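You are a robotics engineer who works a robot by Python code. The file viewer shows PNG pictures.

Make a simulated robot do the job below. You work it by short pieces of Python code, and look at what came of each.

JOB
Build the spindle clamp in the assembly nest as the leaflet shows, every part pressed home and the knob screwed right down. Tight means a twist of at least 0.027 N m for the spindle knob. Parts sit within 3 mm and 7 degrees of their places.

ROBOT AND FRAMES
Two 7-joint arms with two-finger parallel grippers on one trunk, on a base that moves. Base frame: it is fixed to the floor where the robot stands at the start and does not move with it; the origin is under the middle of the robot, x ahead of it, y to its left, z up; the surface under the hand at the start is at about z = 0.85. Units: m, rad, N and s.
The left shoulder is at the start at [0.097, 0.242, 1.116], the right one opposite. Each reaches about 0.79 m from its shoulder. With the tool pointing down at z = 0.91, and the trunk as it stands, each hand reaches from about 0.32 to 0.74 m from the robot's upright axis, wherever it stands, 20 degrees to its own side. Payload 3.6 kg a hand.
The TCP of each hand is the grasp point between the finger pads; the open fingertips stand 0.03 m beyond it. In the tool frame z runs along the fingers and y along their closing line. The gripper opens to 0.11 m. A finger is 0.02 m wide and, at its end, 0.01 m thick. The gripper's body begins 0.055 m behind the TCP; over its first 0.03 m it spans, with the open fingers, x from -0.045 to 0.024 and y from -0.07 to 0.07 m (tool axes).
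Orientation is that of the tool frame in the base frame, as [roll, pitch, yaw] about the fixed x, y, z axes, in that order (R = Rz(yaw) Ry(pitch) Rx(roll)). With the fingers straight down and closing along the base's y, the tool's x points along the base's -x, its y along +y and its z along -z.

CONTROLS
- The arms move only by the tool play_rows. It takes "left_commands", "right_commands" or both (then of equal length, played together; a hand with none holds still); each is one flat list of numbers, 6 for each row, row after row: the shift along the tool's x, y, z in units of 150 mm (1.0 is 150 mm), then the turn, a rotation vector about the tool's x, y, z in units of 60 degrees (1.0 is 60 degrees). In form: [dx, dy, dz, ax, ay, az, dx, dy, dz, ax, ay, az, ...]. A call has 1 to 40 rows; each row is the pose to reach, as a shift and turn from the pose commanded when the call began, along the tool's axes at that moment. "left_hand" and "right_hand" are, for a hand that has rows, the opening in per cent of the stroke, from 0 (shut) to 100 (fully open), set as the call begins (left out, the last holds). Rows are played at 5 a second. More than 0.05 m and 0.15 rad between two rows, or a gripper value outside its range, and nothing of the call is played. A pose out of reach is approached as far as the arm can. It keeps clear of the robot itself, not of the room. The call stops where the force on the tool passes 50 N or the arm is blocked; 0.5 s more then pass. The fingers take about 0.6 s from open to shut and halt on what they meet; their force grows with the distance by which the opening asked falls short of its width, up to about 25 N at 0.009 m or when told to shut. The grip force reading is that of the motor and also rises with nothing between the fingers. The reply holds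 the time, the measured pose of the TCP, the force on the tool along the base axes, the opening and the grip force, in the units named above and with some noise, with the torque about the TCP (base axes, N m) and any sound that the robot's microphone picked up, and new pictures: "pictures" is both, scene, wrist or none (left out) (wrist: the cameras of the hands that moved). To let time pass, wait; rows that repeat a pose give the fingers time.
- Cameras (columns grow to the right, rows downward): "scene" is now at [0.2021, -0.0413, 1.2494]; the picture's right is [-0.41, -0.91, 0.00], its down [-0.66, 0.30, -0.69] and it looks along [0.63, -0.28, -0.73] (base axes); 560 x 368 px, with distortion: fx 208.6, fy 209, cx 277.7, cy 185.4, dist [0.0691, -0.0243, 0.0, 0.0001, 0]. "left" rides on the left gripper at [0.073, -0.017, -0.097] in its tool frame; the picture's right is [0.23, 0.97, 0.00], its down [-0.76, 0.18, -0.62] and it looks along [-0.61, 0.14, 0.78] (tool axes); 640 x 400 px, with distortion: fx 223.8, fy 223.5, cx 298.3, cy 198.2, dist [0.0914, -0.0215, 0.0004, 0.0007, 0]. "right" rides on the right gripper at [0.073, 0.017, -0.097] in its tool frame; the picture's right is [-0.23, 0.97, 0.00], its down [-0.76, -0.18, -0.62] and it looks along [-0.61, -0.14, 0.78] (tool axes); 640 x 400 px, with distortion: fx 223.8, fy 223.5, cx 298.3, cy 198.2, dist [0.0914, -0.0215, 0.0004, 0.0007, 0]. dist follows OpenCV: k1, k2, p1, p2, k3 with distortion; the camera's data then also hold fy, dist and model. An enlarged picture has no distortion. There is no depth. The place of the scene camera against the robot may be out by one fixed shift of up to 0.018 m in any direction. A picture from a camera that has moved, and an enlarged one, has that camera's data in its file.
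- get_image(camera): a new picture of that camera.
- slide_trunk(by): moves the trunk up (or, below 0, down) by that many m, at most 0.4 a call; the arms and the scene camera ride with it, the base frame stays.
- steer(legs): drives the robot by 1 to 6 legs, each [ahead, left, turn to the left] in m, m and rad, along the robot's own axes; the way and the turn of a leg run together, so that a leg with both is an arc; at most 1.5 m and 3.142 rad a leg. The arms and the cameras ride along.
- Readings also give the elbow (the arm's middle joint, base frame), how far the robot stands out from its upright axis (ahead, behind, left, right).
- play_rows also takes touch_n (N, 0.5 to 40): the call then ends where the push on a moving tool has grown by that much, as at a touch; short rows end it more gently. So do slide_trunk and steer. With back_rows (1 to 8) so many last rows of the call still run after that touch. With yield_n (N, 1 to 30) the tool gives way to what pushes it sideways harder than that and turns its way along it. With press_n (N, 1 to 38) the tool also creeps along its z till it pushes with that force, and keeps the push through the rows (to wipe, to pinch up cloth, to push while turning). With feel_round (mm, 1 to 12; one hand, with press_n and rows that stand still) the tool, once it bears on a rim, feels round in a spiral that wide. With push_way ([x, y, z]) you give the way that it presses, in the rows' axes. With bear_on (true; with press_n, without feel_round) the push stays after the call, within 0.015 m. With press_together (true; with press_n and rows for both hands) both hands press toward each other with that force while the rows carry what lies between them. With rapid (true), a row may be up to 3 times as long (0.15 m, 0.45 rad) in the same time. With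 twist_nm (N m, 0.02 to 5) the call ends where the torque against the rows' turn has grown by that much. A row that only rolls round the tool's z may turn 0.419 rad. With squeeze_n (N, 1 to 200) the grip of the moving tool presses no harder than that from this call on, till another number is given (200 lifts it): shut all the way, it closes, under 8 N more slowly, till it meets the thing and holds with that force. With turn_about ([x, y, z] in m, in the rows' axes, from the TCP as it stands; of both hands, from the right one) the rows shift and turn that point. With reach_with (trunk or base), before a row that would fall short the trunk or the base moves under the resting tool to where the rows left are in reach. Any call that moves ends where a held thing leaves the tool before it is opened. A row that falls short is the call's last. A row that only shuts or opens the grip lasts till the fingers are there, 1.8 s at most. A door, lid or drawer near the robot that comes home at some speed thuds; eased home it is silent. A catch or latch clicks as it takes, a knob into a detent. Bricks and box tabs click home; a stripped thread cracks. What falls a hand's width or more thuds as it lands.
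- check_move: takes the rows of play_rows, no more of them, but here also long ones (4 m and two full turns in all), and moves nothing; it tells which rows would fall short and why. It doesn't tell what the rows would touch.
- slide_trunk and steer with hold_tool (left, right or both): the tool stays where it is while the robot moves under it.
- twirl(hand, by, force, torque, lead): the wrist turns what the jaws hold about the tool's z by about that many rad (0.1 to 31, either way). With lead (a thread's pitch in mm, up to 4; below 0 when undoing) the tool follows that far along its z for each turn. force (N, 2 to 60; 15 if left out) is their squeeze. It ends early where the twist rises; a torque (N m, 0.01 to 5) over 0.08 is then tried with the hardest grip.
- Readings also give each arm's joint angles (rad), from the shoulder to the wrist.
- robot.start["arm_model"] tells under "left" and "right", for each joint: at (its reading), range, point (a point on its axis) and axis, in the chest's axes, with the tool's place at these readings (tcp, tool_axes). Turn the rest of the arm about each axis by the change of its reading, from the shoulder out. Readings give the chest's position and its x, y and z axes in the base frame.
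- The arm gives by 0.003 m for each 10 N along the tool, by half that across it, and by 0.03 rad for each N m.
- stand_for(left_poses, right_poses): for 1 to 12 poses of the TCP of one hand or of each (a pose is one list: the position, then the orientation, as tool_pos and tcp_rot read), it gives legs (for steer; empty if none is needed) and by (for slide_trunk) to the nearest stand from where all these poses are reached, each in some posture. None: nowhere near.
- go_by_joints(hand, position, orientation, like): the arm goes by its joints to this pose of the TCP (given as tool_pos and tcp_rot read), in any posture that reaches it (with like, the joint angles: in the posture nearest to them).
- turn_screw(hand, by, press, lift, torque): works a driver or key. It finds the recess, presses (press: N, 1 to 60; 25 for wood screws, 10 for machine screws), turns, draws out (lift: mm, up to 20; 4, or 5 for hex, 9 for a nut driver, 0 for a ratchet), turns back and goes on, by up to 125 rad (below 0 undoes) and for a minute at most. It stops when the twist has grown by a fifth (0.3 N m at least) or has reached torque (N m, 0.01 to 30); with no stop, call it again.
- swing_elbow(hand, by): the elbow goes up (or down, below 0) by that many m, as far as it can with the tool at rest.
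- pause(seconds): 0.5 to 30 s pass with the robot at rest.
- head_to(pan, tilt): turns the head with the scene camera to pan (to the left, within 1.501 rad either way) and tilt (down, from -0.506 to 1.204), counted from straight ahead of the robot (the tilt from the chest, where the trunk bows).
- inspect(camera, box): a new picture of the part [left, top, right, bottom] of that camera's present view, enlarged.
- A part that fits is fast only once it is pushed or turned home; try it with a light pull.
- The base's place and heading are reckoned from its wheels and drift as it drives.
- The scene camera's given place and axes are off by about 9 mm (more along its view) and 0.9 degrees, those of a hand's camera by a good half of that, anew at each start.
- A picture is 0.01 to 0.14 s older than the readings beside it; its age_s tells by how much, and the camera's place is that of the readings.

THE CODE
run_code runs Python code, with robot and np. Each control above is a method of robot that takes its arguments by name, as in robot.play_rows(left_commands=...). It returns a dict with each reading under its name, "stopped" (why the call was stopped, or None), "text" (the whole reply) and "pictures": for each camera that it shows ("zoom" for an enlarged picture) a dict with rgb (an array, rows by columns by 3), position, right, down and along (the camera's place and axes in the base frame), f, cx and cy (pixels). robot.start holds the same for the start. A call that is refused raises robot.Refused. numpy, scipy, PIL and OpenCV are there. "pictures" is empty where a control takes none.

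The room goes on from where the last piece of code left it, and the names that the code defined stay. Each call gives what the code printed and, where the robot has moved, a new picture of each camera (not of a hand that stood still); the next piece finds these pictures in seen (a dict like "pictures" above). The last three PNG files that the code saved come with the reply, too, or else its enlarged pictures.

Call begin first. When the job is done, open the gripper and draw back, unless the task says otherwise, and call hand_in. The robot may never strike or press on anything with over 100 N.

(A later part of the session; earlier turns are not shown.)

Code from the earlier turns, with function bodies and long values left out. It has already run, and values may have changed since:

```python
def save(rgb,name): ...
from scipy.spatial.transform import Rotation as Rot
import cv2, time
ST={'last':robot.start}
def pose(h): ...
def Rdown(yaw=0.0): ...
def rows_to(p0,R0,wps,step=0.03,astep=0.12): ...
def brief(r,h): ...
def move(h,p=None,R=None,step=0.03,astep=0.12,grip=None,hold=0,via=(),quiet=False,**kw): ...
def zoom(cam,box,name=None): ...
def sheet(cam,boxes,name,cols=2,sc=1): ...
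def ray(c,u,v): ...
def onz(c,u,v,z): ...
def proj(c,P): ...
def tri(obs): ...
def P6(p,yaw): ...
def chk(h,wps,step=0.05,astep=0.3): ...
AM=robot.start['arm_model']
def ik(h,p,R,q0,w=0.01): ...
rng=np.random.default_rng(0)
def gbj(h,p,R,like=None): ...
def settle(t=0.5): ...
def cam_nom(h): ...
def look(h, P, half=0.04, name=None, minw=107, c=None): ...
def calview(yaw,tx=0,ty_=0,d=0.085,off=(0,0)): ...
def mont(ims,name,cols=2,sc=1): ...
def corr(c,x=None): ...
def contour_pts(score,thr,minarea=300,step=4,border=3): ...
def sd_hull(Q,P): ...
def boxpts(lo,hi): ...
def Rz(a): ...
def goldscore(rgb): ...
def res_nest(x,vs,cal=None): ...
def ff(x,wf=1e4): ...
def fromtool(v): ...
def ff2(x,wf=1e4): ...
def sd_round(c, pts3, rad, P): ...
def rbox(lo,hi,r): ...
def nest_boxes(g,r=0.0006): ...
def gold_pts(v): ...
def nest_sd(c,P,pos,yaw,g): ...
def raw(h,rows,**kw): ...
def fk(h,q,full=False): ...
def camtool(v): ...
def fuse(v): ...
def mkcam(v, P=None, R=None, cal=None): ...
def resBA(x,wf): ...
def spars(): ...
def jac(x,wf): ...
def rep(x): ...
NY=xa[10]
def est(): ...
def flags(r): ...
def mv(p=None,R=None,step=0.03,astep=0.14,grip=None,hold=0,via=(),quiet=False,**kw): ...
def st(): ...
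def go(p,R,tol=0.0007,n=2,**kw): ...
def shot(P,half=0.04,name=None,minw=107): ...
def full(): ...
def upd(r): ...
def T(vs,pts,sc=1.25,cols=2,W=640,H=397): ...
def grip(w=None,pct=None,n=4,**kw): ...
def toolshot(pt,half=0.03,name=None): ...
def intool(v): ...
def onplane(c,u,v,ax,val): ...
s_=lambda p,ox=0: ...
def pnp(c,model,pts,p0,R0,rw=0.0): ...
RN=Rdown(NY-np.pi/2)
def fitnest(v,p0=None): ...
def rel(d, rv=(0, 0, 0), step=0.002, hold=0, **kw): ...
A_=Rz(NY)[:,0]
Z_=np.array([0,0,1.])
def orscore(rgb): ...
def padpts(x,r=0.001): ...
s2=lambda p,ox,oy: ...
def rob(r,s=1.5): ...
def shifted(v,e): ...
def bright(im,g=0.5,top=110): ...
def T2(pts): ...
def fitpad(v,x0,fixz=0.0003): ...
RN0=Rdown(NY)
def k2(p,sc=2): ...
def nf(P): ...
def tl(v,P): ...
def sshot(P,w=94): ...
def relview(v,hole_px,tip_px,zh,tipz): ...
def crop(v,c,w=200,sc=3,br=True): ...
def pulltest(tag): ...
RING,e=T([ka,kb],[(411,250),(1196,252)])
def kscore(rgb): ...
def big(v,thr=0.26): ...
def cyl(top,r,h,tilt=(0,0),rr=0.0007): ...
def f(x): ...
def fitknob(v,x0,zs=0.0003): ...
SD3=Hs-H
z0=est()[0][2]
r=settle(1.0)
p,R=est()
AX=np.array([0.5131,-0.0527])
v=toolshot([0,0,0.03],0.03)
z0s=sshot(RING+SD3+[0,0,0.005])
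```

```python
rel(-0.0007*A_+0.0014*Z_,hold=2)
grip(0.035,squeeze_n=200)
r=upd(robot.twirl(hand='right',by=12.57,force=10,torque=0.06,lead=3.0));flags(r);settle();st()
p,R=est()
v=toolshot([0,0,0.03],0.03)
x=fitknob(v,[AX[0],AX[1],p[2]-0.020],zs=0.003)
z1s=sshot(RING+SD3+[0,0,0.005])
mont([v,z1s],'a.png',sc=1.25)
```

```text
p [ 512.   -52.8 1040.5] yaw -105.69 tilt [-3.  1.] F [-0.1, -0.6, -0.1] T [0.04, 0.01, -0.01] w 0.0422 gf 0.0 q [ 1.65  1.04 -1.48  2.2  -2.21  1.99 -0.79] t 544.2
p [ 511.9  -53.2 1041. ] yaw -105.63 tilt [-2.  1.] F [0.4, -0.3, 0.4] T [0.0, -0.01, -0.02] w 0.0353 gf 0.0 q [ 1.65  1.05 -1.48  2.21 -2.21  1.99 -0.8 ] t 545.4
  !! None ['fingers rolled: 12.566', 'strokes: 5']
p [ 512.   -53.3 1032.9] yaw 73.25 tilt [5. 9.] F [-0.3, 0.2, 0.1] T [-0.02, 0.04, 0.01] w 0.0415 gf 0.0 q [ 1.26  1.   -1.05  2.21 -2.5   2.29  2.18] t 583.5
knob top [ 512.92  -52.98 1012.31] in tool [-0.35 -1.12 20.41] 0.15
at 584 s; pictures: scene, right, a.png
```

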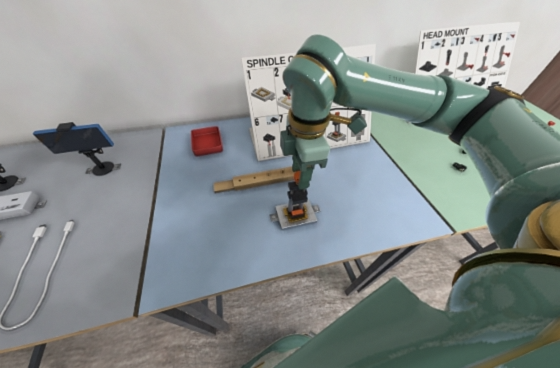

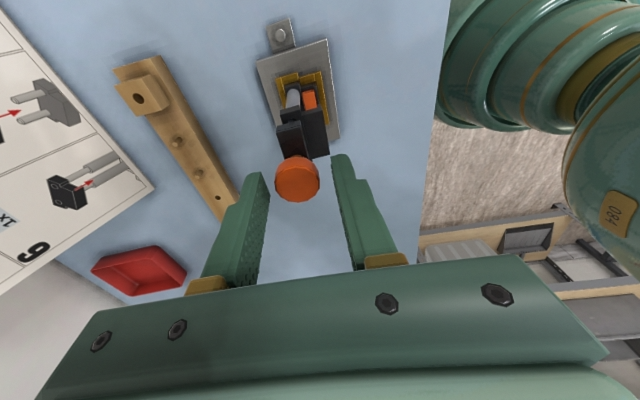

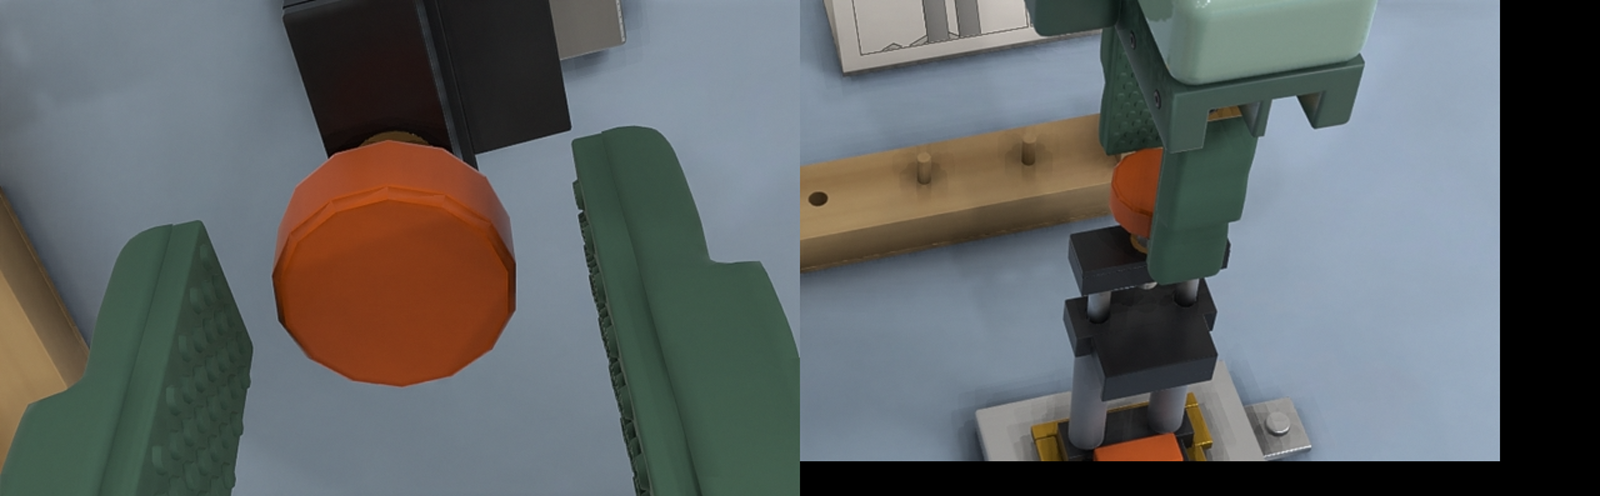

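```python
AX=np.array([0.5128,-0.0531])
def recentre(ztop):
    p,R=est();yaw=np.arctan2(-R[1,0],-R[0,0]);yaw=yaw-2*np.pi if yaw>0.3 else yaw
    z=ztop+0.0208
    go([AX[0],AX[1],z],RN,via=[([AX[0],AX[1],z],Rdown((yaw+NY-np.pi/2)/2))])
    v=toolshot([0,0,0.03],0.03);return fitknob(v,[AX[0],AX[1],ztop],zs=0.003)
x=recentre(1.0123)
grip(0.035)
r=upd(robot.twirl(hand='right',by=15.7,force=10,torque=0.06,lead=4.0));flags(r);settle();st()
p,R=est()
v=toolshot([0,0,0.03],0.03)
x=fitknob(v,[AX[0],AX[1],p[2]-0.020],zs=0.003)
z1s=sshot(RING+SD3+[0,0,-0.01])
mont([v,z1s],'a.png',sc=1.25)
```

```text
p [ 513.5  -53.6 1032.4] yaw -105.94 tilt [-0. -5.] F [-0.2, -0.2, -0.3] T [-0.01, -0.01, -0.02] w 0.0415 gf 0.1 q [ 1.68  1.04 -1.55  2.2  -2.2   1.94 -0.76] t 591.4
knob top [ 512.43  -53.29 1011.65] in tool [ 0.24 -0.83 20.76] 0.17
p [ 513.7  -53.2 1032.4] yaw -105.94 tilt [-1. -5.] F [0.0, -0.2, 0.2] T [-0.01, -0.02, -0.03] w 0.0344 gf 0.1 q [ 1.68  1.04 -1.55  2.2  -2.2   1.94 -0.76] t 592.6
  !! None ['fingers rolled: 15.708', 'strokes: 6']
p [ 511.9  -53.3 1020.5] yaw 74.37 tilt [5. 2.] F [0.0, 0.0, 0.0] T [0.0, 0.0, 0.01] w 0.0415 gf 0.1 q [ 1.25  1.   -1.09  2.21 -2.5   2.25  2.18] t 640.1
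knob top [ 512.6   -53.15 1000.96] in tool [-0.38 -0.78 19.55] 0.2
at 640 s; pictures: scene, right, a.png
```

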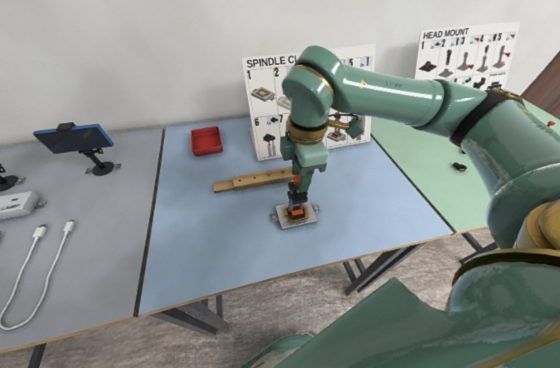

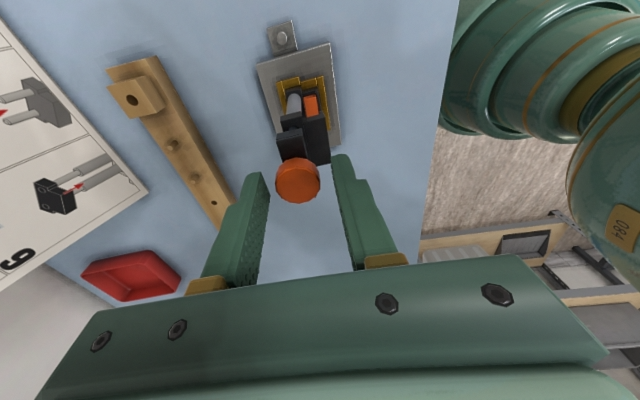

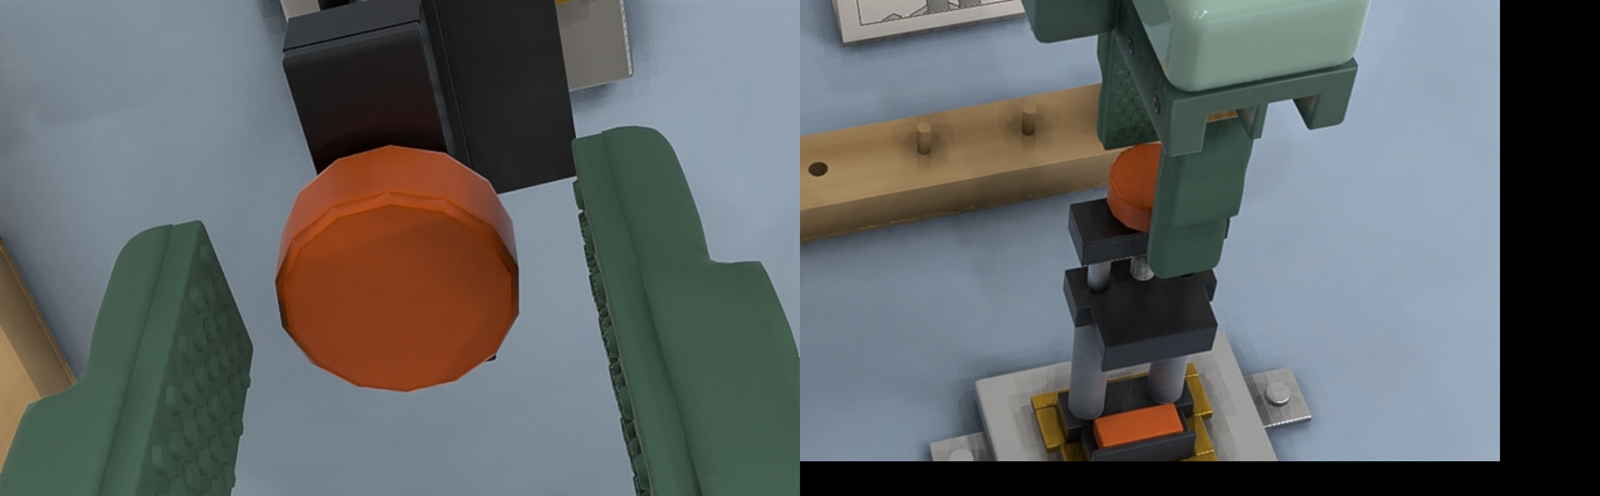

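```python
AX=np.array([0.5125,-0.0532])
x=recentre(1.0017)
grip(0.035)
r=upd(robot.twirl(hand='right',by=9.4,force=10,torque=0.06,lead=4.0));flags(r);settle();st()
p,R=est()
v=toolshot([0,0,0.03],0.03)
x=fitknob(v,[AX[0],AX[1],p[2]-0.020],zs=0.003)
z1s=sshot(RING+SD3+[0,0,-0.01])
mont([v,z1s],'a.png',sc=1.25)
```

```text
p [ 512.   -53.  1022.7] yaw -105.24 tilt [ 2. -8.] F [-0.2, -0.8, 0.6] T [-0.01, 0.03, -0.03] w 0.0415 gf 0.1 q [ 1.67  1.04 -1.56  2.21 -2.21  1.91 -0.76] t 648.0
knob top [ 512.97  -52.26 1001.09] in tool [ 1.08  0.64 21.67] 0.26
p [ 512.4  -53.3 1022.2] yaw -105.32 tilt [5. 1.] F [0.1, 0.5, 0.6] T [0.04, 0.02, -0.03] w 0.0349 gf 0.0 q [ 1.66  1.05 -1.56  2.21 -2.21  1.9  -0.76] t 649.2
  !! the twist at the wrist rose to the torque asked for ['fingers rolled: 0.035', 'strokes: 2', 'stopped: the twist at the wrist rose to the torque asked for']
p [ 513.7  -53.1 1022.5] yaw -114.31 tilt [ 1. -0.] F [0.3, -0.9, 0.8] T [-0.02, -0.01, -0.04] w 0.0412 gf 0.0 q [ 1.64  1.04 -1.54  2.2  -2.22  1.92 -0.61] t 659.5
knob top [ 512.9   -52.12 1000.83] in tool [ 0.83 -0.84 21.54] 0.27
at 660 s; pictures: scene, right, a.png
```

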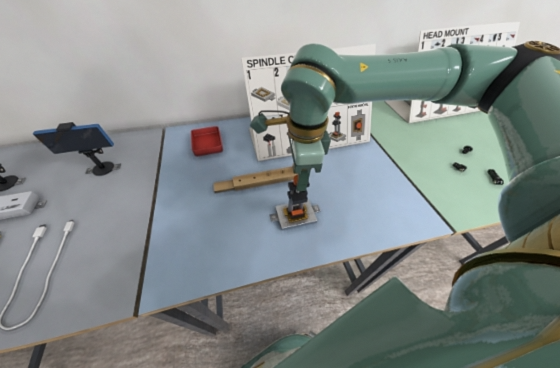

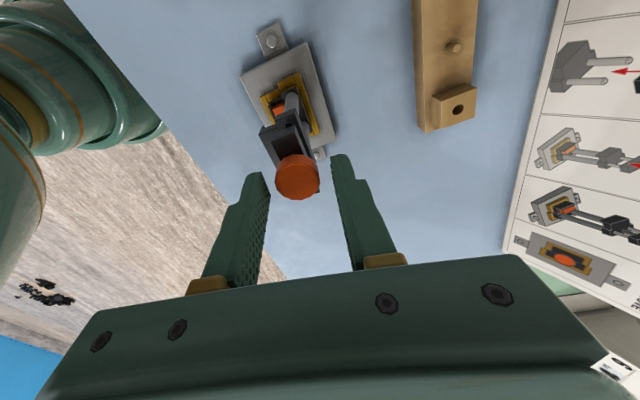

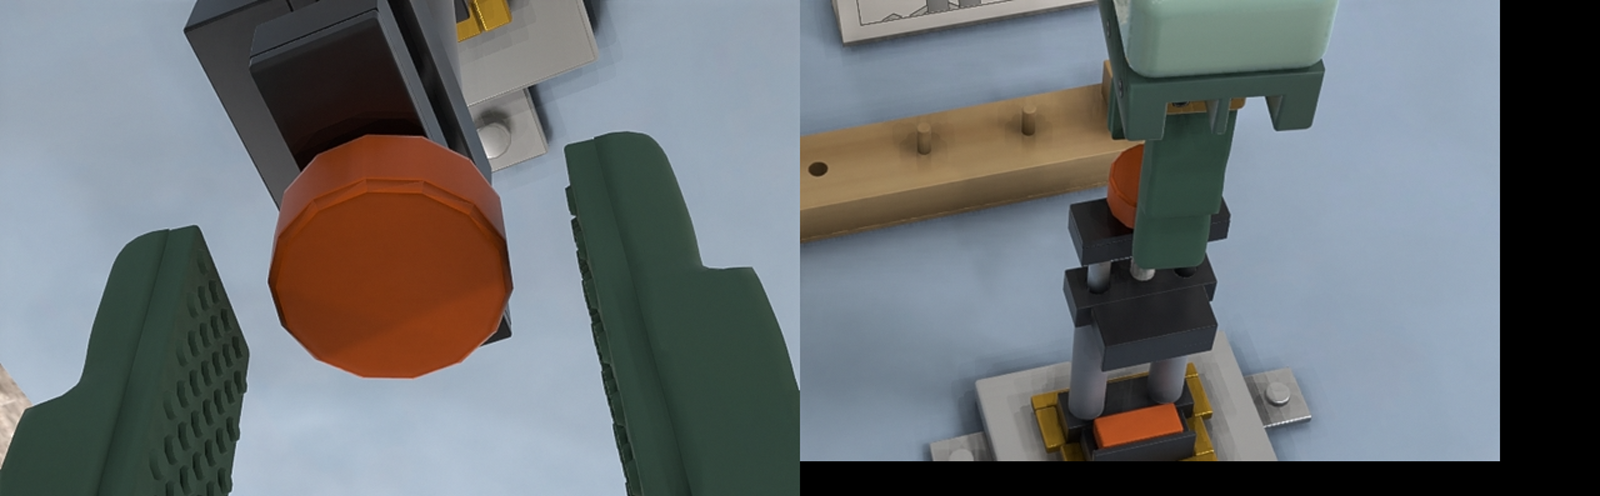

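```python
rel([0,0,0.05],step=0.012)
def Rtilt(yaw,t): return Rdown(yaw)@Rot.from_rotvec([0,-t,0]).as_matrix()
yawL=np.radians(-50);RL=Rtilt(yawL,np.radians(45));print(RL)
dL=np.array([np.cos(yawL),np.sin(yawL),0])
pL=np.array([AX[0],AX[1],0.965])-0.105*dL
print(pL,ST['last']['left_joint angles'],pose('left')[0])
rgL=np.array(AM['left']['range']);sols=[]
for k in range(16):
    q,e,m=ik('left',pL,RL,rng.uniform(rgL[:,0],rgL[:,1]))
    if e<0.01 and not any(np.linalg.norm(q-s)<0.3 for s in sols):
        sols.append(q);print(q.round(2),round(m,2),fk('left',q,True)[2][3])
chk('left',[([0.46,0.20,1.10],Rtilt(-1.5,0.4)),(pL-0.06*dL+[0,0,0.04],RL),(pL,RL)])
```

```text
p [ 512.   -52.7 1073.8] yaw -114.34 tilt [ 2. -0.] F [-0.2, -0.4, 0.8] T [-0.01, 0.02, 0.04] w 0.0412 gf 0.1 q [ 1.76  1.04 -1.49  2.2  -2.15  2.05 -0.67] t 660.9
[[-0.4545  0.766   0.4545]
 [ 0.5417  0.6428 -0.5417]
 [-0.7071  0.     -0.7071]]
[0.445  0.0272 0.965 ] [2.25, 0.81, -1.639, 1.941, 2.817, -2.178, -0.473] [0.5254 0.3931 1.214 ]
[ 0.95 -0.02 -1.48  2.02  0.82 -1.78  1.47] 0.38 [0.4203 0.3991 1.0117]
[ 0.96 -0.02 -1.49  2.02  2.86  1.78 -2.77] 0.0 [0.4214 0.3993 1.013 ]
left hand would fall short: row 8, 9, 10, 11 (row 8: the arm would meet the robot's body; short by 0.008 m and 0.035 rad; another posture of the arm reaches the last pose; with reach_with the robot looks for a place from which the rows are in reach)
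at 661 s; pictures: scene, right
```

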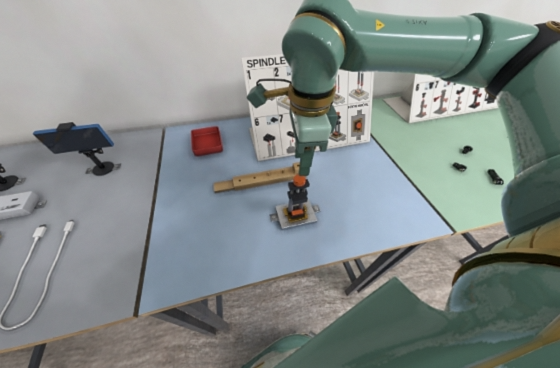

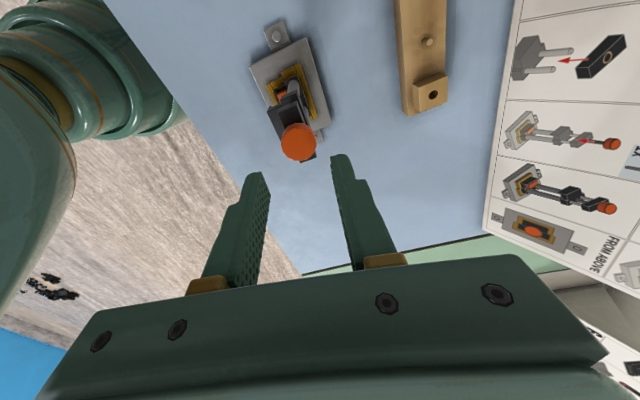

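```python
pS=np.array([0.44,0.17,1.13])
q,e,m=ik('left',pS,RL,sols[0]);print(q.round(2),e,m)
r=gbj('left',pS,RL,q)
chk('left',[(pL-0.04*dL+[0,0,0.04],RL),(pL-0.02*dL,RL)])
```

```text
[ 1.47  0.32 -1.18  2.51  1.63 -2.02  1.81] 0.05819820082456723 4.440892098500626e-16
Traceback (most recent call last):
  File "code111", line 4, in <module>
    r=gbj('left',pS,RL,q)
  File "code13", line 5, in gbj
    r=upd(robot.go_by_joints(**a));brief(r,h);print(r[h+'_joint angles']);return r
          ~~~~~~~~~~~~~~~~~~^^^^^
Refused: it found no way there; nothing moved
at 661 s; pictures: scene
```

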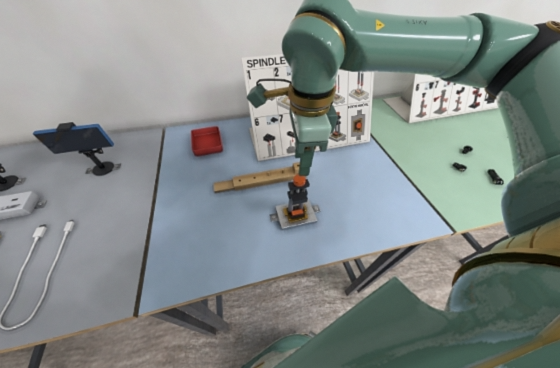

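```python
zs=sshot(RING+SD3+[0,0,-0.015])
c2=crop(zs,proj(zs,RING+SD3+[0,0,-0.018])[0],200,5);save(c2['rgb'],'a.png')
for pS,R_ in [((0.50,0.17,1.12),Rtilt(yawL,0.5)),((0.48,0.12,1.08),Rtilt(yawL,0.6)),(pL-0.04*dL+[0,0,0.05],RL),(pL-0.02*dL,RL)]:
    q,e,m=ik('left',np.array(pS),R_,sols[0]);print(q.round(2),round(e,3),round(m,2),fk('left',q,True)[2][3])
```

```text
[ 1.84  0.39 -1.47  2.19  1.84 -1.58  1.45] 0.0 0.32 [0.4831 0.5256 1.2672]
[ 1.71  0.24 -1.52  2.21  1.55 -1.6   1.63] 0.0 0.3 [0.4977 0.4782 1.2256]
[ 1.21  0.01 -1.55  2.23  1.07 -1.94  1.79] 0.0 0.28 [0.4651 0.4076 1.0756]
[ 0.9   0.02 -1.48  2.1   0.81 -1.84  1.48] 0.0 0.41 [0.4102 0.4095 0.9995]
at 661 s; pictures: a.png
```

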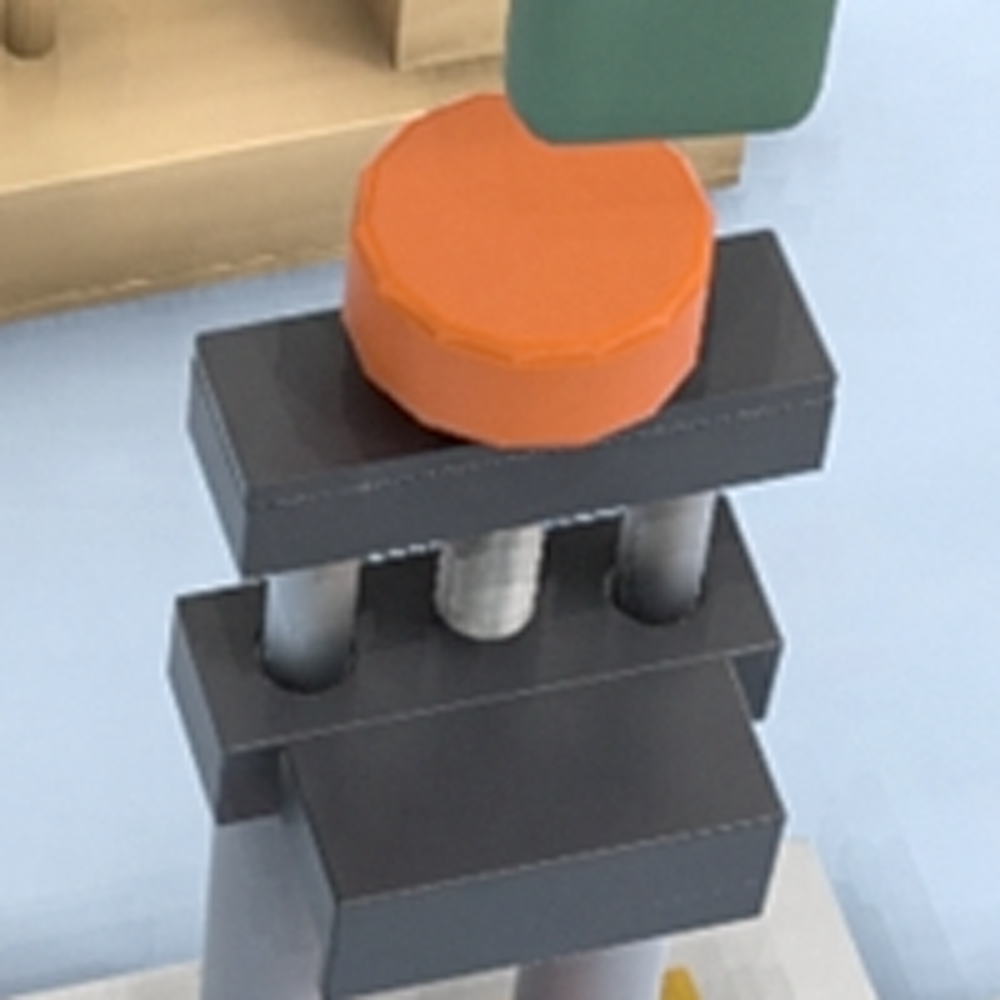

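```python
pS=np.array((0.50,0.17,1.12));R_=Rtilt(yawL,0.5)
q,e,m=ik('left',pS,R_,sols[0]);r=gbj('left',pS,R_,q)
way=[(np.array((0.47,0.12,1.07)),Rtilt(yawL,0.6)),(pL-0.04*dL+[0,0,0.04],RL),(pL-0.025*dL,RL)]
t=chk('left',way)
```

```text
left stop: None pos [0.5016, 0.1702, 1.1197] rot [3.139, 0.5, 2.272] F [-0.2, 0.2, -0.6] T [0.0, 0.01, -0.03] w 0.1102 gf 0.1 t 663.4
[1.878, 0.389, -1.503, 2.196, 1.829, -1.543, 1.452]
left hand would fall short: row 4, 5, 6 (row 4: the arm would meet the robot's body; short by 0.012 m and 0.017 rad; the last pose is in reach with the trunk moved by 0.1 m; with reach_with the robot looks for a place from which the rows are in reach)
at 663 s; pictures: scene, left
```

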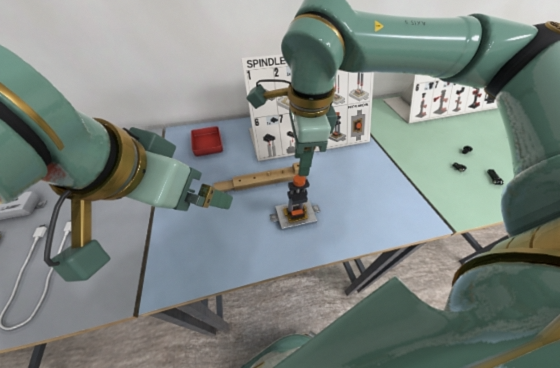

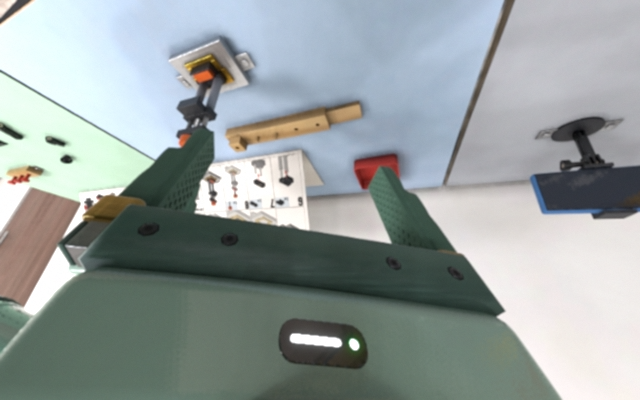

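```python
for yw,tl_,dist,z in[(-60,0.6,0.12,0.95),(-65,0.65,0.12,0.95),(-70,0.7,0.12,0.96),(-55,0.5,0.10,0.93)]:
    yw=np.radians(yw);d_=np.array([np.cos(yw),np.sin(yw),0]);p_=np.array([AX[0],AX[1],z])-dist*d_;R_=Rtilt(yw,tl_)
    print(p_,p_+R_@[0.073,-0.017,-0.097]);chk('left',[(p_-0.04*d_+[0,0,0.06],R_),(p_,R_)])
```

```text
[0.4525 0.0507 0.95  ] [0.3803 0.1418 0.9888]
every row is in reach
[0.4618 0.0556 0.95  ] [0.397  0.1542 0.983 ]
every row is in reach
[0.4715 0.0596 0.96  ] [0.415  0.1649 0.9872]
every row is in reach
[0.4551 0.0287 0.93  ] [0.3778 0.1095 0.9801]
every row is in reach
at 663 s; pictures: scene
```

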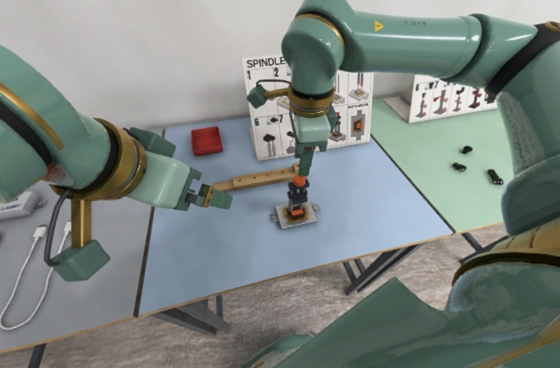

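```python
yw=np.radians(-60);d_=np.array([np.cos(yw),np.sin(yw),0]);p_=np.array([AX[0],AX[1],0.955])-0.12*d_;R_=Rtilt(yw,0.72)
t=chk('left',[(p_-0.04*d_+[0,0,0.06],R_),(p_,R_)])
if 'every row' in t:
    r=move('left',p_,R_,via=[(p_-0.04*d_+[0,0,0.06],R_)],step=0.015);flags(r);settle()
    def lshot(name=None): return look('left',np.array([AX[0],AX[1],0.972]),0.034,name)
    l0=lshot();save(cv2.resize(l0['rgb'][::-1,::-1],None,fx=2,fy=2,interpolation=cv2.INTER_CUBIC),'a.png')
```

```text
every row is in reach
left stop: None pos [0.4523, 0.0499, 0.9557] rot [-3.133, 0.717, 2.095] F [1.0, -0.9, 0.2] T [-0.01, 0.0, 0.01] w 0.1102 gf 0.1 t 667.0
at 667 s; pictures: scene, left, a.png
```

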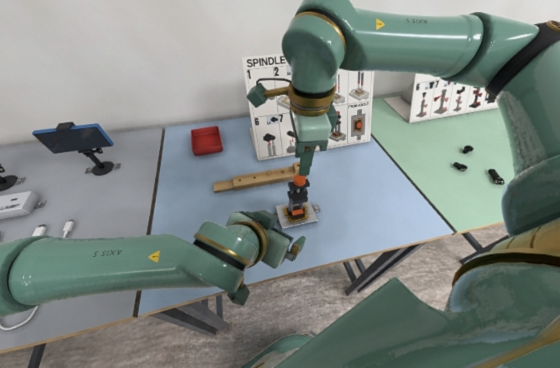

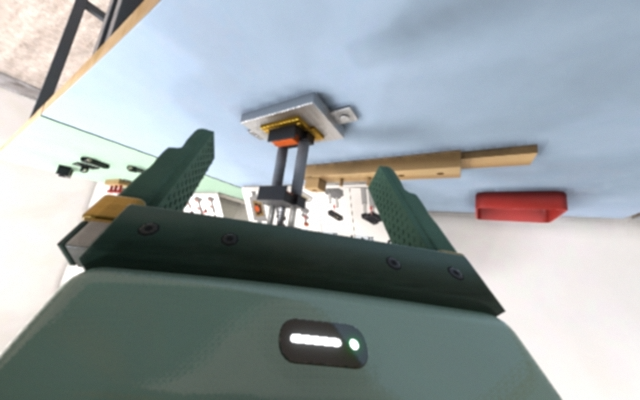

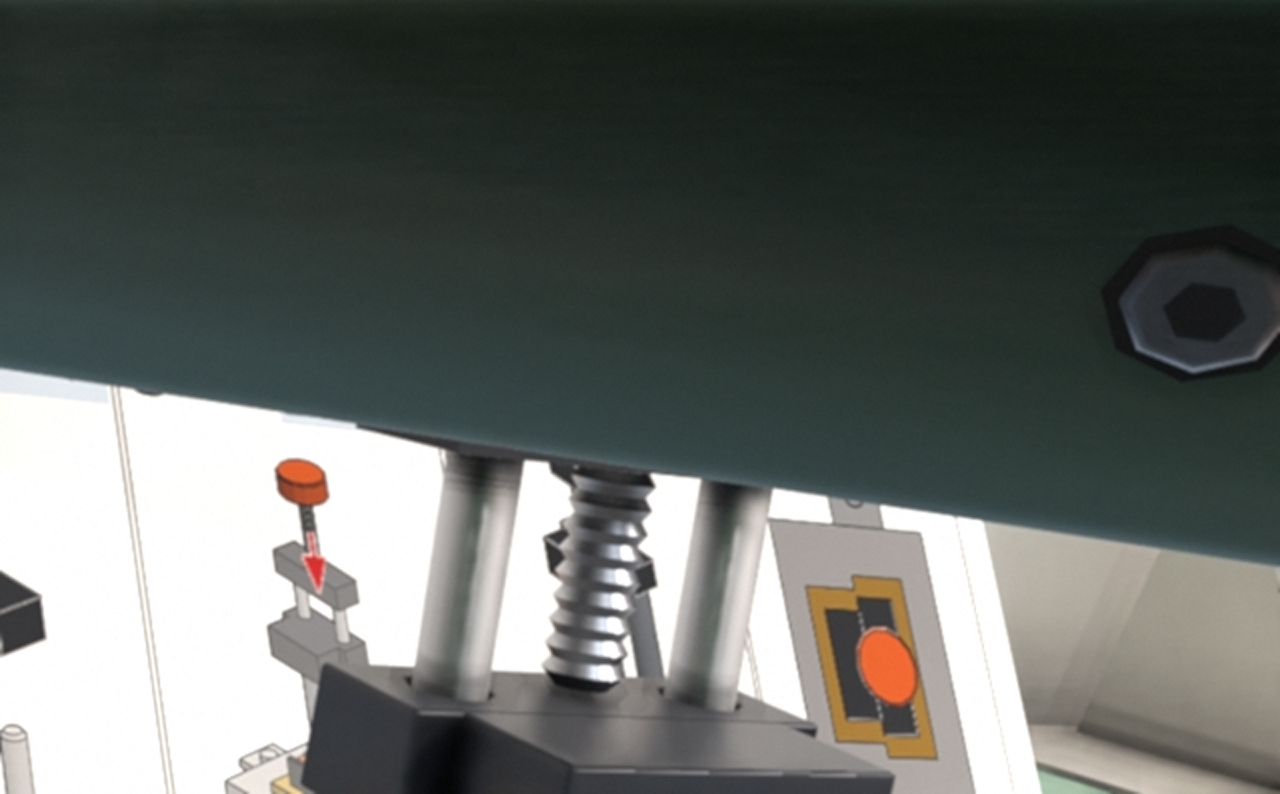

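```python
r=move('left',p_+[0,0,0.03],R_,step=0.015);flags(r)
AX=np.array([0.5128,-0.0527])
go([AX[0],AX[1],1.0215],RN,step=0.01)
v0=toolshot([0,0,0.03],0.03);x=fitknob(v0,[AX[0],AX[1],1.001],zs=0.003)
grip(0.033);grip(0.0,squeeze_n=10,n=7)
def tq(n=3):
    T_=[];F_=[]
    for i in range(n):
        r=settle(0.5);flags(r);T_.append(r['right_torque']);F_.append(r['right_wrist_force'])
    return np.mean(T_,0),np.mean(F_,0)
print(tq(5))
l0=lshot()
for k in range(6):
    r=raw('right',[[0,0,0,0,0,0.015],[0,0,0.00002,0,0,0.03]]);flags(r)
    T_,F_=tq(4);R=est()[1];print(k,'yaw %.2f'%np.degrees(np.arctan2(-R[1,0],-R[0,0])),T_.round(3),F_.round(1))
    if abs(T_[2])>0.07:break
l1=lshot();v1=toolshot([0,0,0.03],0.03)
mont([l0['rgb'][::-1,::-1],l1['rgb'][::-1,::-1],v0,v1],'a.png',sc=1.25)
```

```text
left stop: None pos [0.4517, 0.0522, 0.9864] rot [3.137, 0.72, 2.085] F [1.1, 1.3, -0.5] T [0.03, -0.02, 0.02] w 0.1102 gf 0.2 t 668.4
p [ 512.2  -52.4 1021. ] yaw -105.98 tilt [-7.  0.] F [-0.9, -0.2, -0.3] T [0.0, 0.02, -0.01] w 0.0412 gf 0.1 q [ 1.66  1.04 -1.55  2.2  -2.2   1.92 -0.75] t 672.6
knob top [ 512.44  -52.72 1001.26] in tool [-0.29  0.61 19.32] 0.25
p [ 512.9  -52.3 1020.4] yaw -105.97 tilt [-8.  0.] F [0.8, 0.7, -0.1] T [0.03, 0.02, 0.01] w 0.0332 gf 0.1 q [ 1.65  1.04 -1.55  2.2  -2.2   1.92 -0.75] t 673.8
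p [ 513.2  -52.4 1021.4] yaw -105.98 tilt [-7.  0.] F [0.6, -1.4, 1.6] T [-0.02, -0.01, -0.01] w 0.0268 gf 9.0 q [ 1.66  1.04 -1.55  2.2  -2.2   1.92 -0.75] t 675.8
(array([-0.006, -0.024, -0.016]), array([ 0.96, -0.6 ,  1.56]))
0 yaw -107.38 [-0.025 -0.02   0.08 ] [ 2.2 -1.2  1.8]
at 681 s; pictures: scene, right, left, a.png
```

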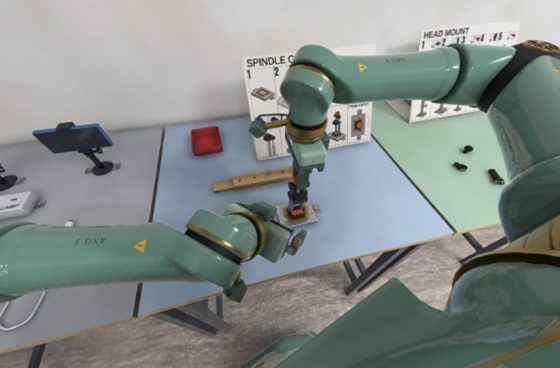

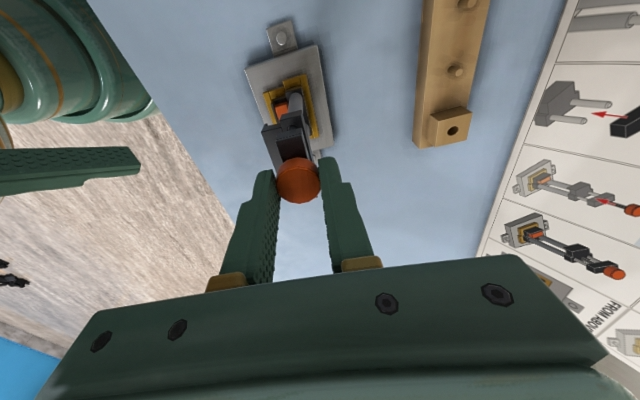

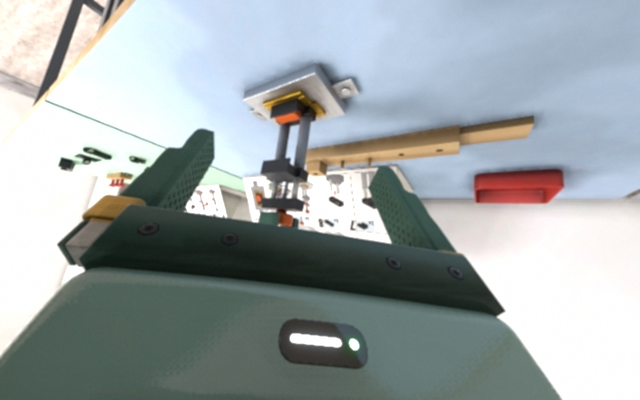

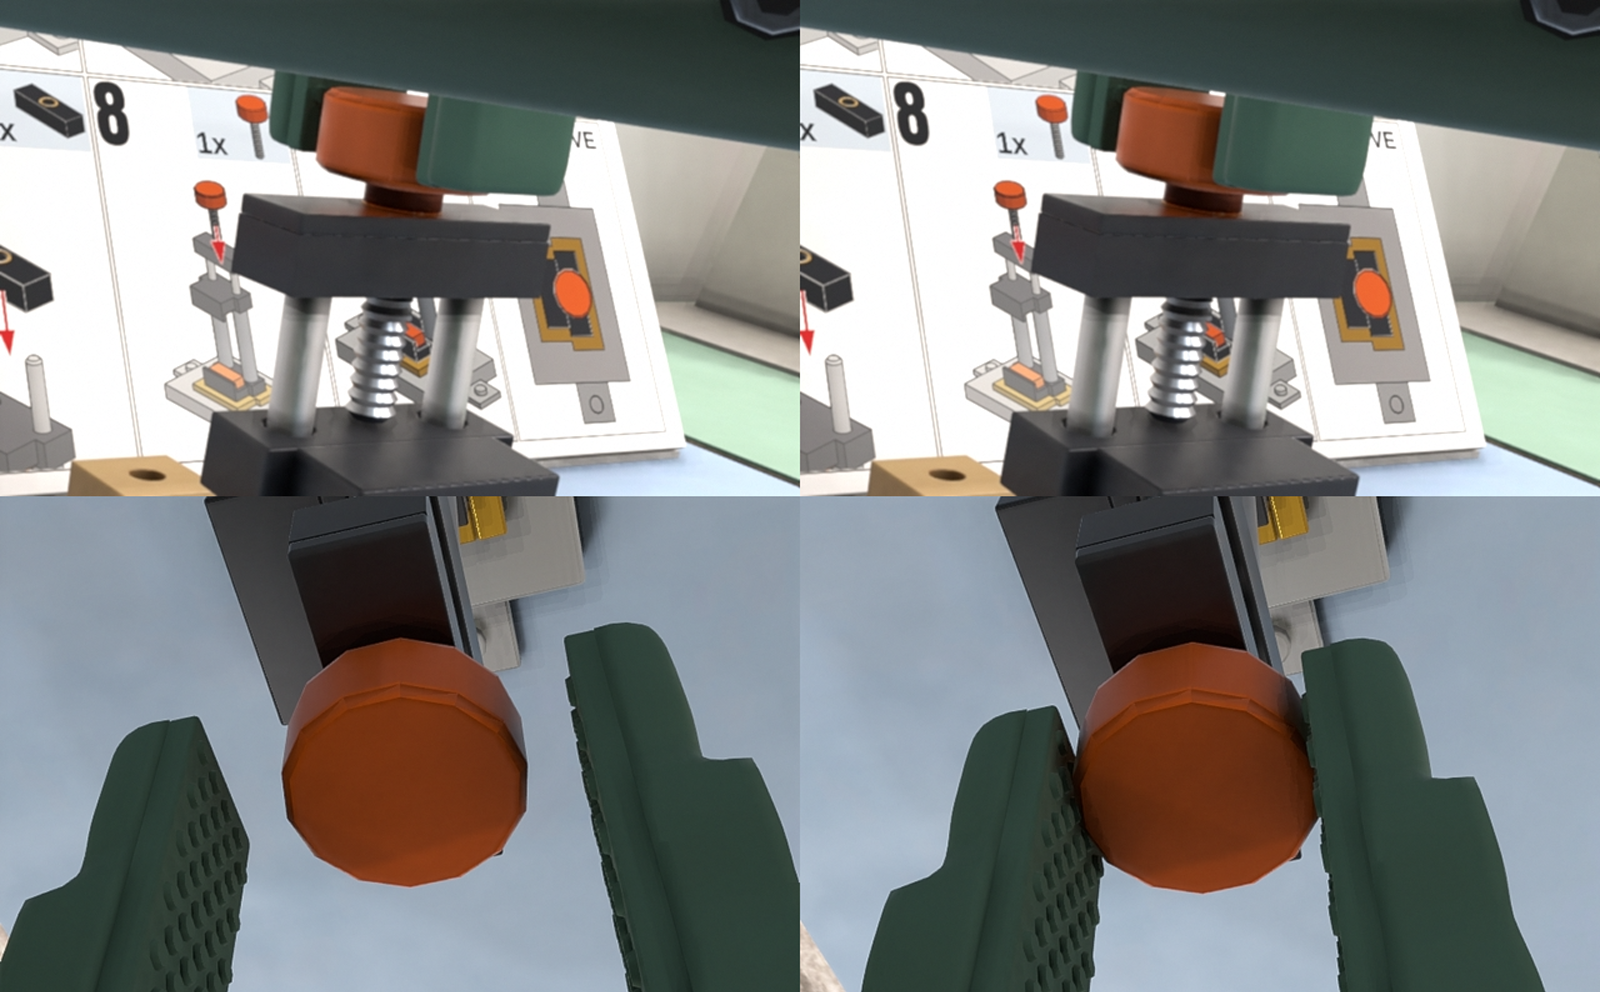

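```python
print(tq(4))
grip(0.045)
print(tq(3))
v2=toolshot([0,0,0.03],0.03)
rel([0,0,0.05],step=0.012)
r=move('left',p_+[0,0,0.024]+0.01*d_,Rtilt(yw,0.80),step=0.015);flags(r);settle()
l2=look('left',np.array([AX[0],AX[1],0.98]),0.02)
save(cv2.resize(l2['rgb'][::-1,::-1],None,fx=2,fy=2,interpolation=cv2.INTER_CUBIC),'a.png')
mont([bright(v1['rgb'],0.8,190),bright(v2['rgb'],0.8,190)],'b.png',sc=1.25)
```

```text
(array([-0.03 , -0.01 ,  0.065]), array([ 1.3  , -1.6  ,  1.725]))
p [ 513.1  -51.9 1021.3] yaw -107.36 tilt [-8.  0.] F [0.0, 0.6, -0.1] T [0.02, -0.02, -0.02] w 0.0448 gf 0.0 q [ 1.65  1.04 -1.55  2.2  -2.21  1.92 -0.73] t 684.3
(array([ 0.0067,  0.0167, -0.0267]), array([-0.1, -0.2, -0.1]))
p [ 512.3  -52.1 1070.8] yaw -107.43 tilt [-8.  1.] F [-0.3, -0.5, -0.8] T [0.02, -0.02, -0.02] w 0.0448 gf 0.0 q [ 1.77  1.04 -1.51  2.19 -2.14  2.04 -0.79] t 687.3
left stop: None pos [0.4561, 0.0397, 0.9765] rot [3.137, 0.795, 2.092] F [-0.4, -0.4, 0.4] T [-0.01, 0.01, 0.0] w 0.1102 gf 0.2 t 687.8
at 688 s; pictures: scene, right, left, a.png, b.png
```

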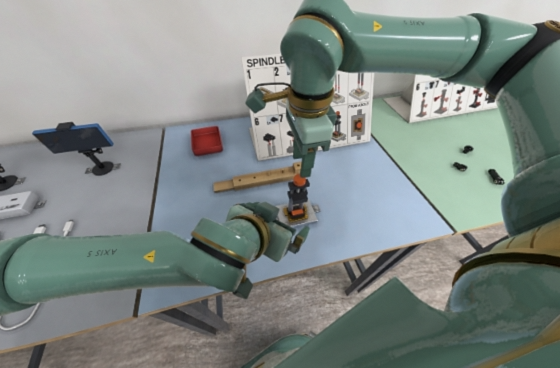

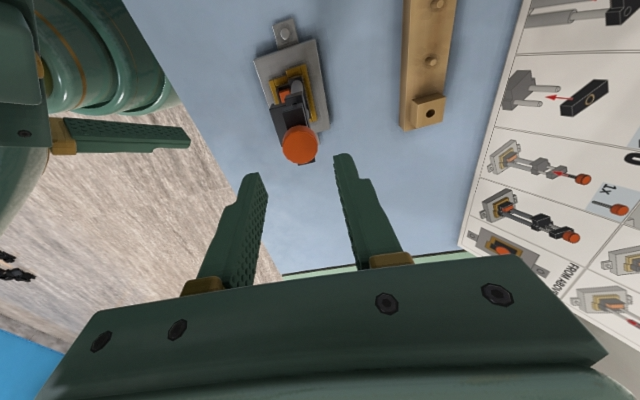

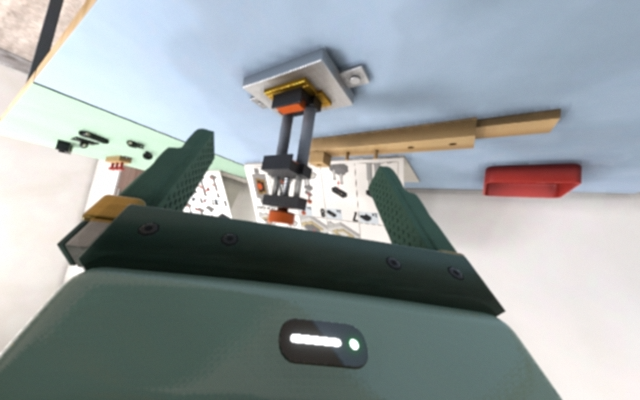

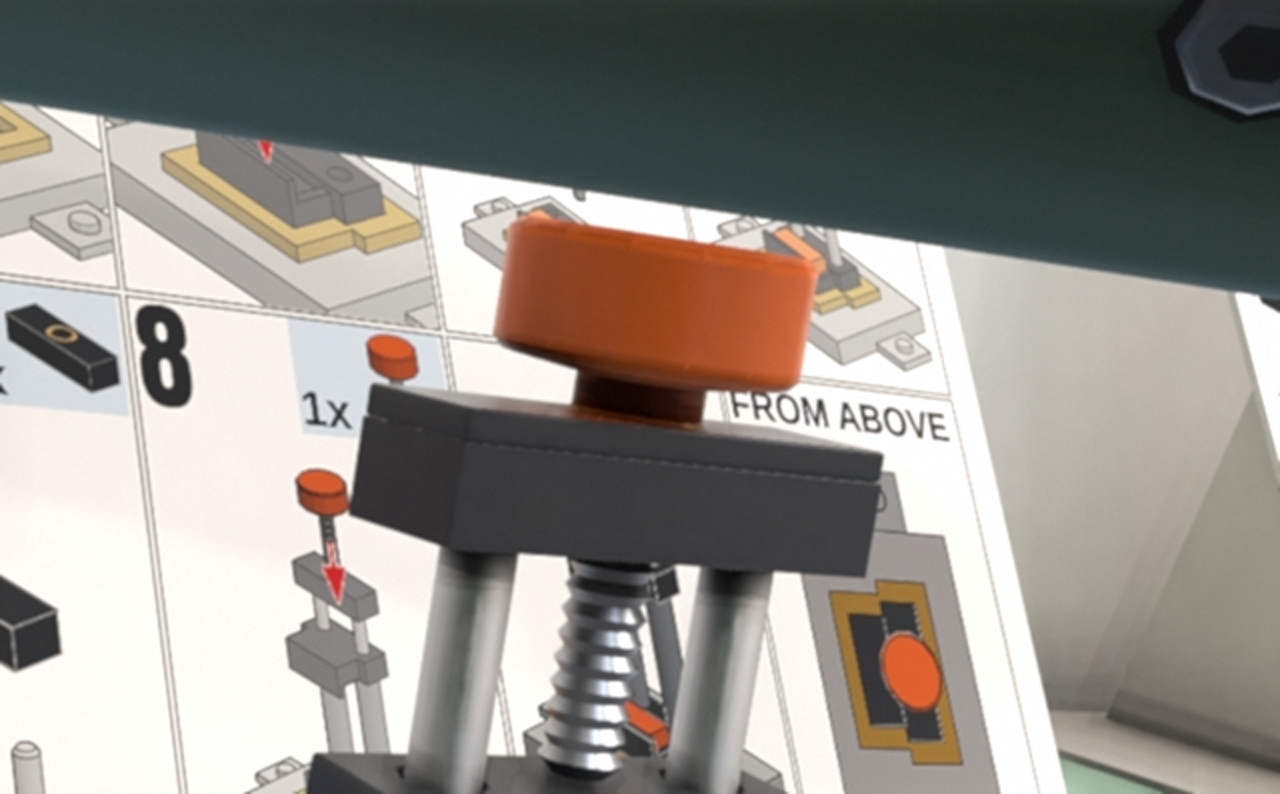

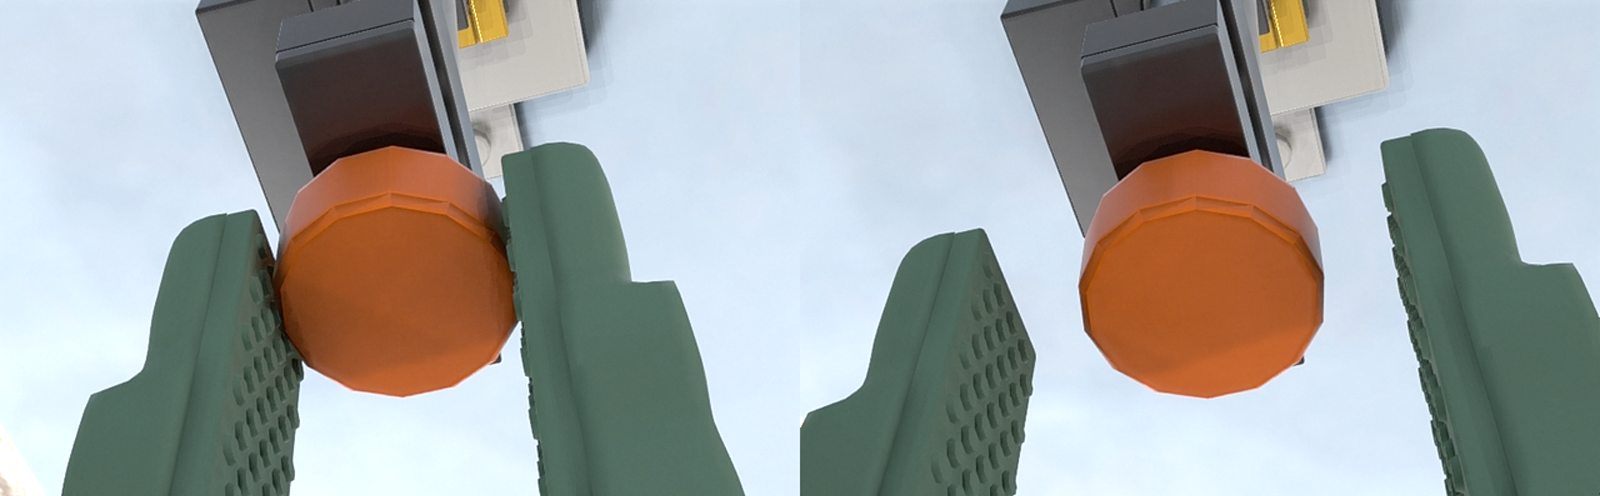

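```python
l3=look('left',np.array([AX[0],AX[1],0.93]),0.085)
save(cv2.resize(l3['rgb'][::-1,::-1],None,fx=2,fy=2,interpolation=cv2.INTER_CUBIC),'a.png')
r=move('left',[0.50,0.22,1.12],Rtilt(yawL,0.45),via=[(p_-0.04*d_+[0,0,0.07],R_)],step=0.025);flags(r)
JM=np.array([AX[0],AX[1],0.95])-0.008*A_
mv([AX[0]-0.035,AX[1]+0.01,1.055],RN);settle();fa=shot(JM,0.035)
mv([AX[0]-0.02,AX[1]+0.005,1.055],RN0);settle();fb=shot(JM,0.035)
mont([bright(fa['rgb'],0.8,170),bright(fb['rgb'],0.8,170)],'b.png',sc=1.25)
```

```text
left stop: None pos [0.4999, 0.2228, 1.12] rot [-3.133, 0.459, 2.278] F [-0.1, -0.4, 0.0] T [-0.02, 0.05, 0.04] w 0.1102 gf 0.0 t 691.0
p [ 478.2  -42.8 1055.1] yaw -105.83 tilt [2. 3.] F [-0.2, -0.3, 0.2] T [-0.01, -0.01, 0.02] w 0.0448 gf 0.1 q [ 1.72  1.07 -1.49  2.34 -2.15  2.   -0.68] t 691.7
p [ 492.8  -47.8 1055.2] yaw -15.42 tilt [ 0. -5.] F [-1.7, 0.3, 0.4] T [0.0, -0.01, -0.04] w 0.0448 gf 0.0 q [ 1.88  1.06 -1.68  2.28 -2.08  1.89 -2.26] t 695.0
at 696 s; pictures: scene, right, left, a.png, b.png
```

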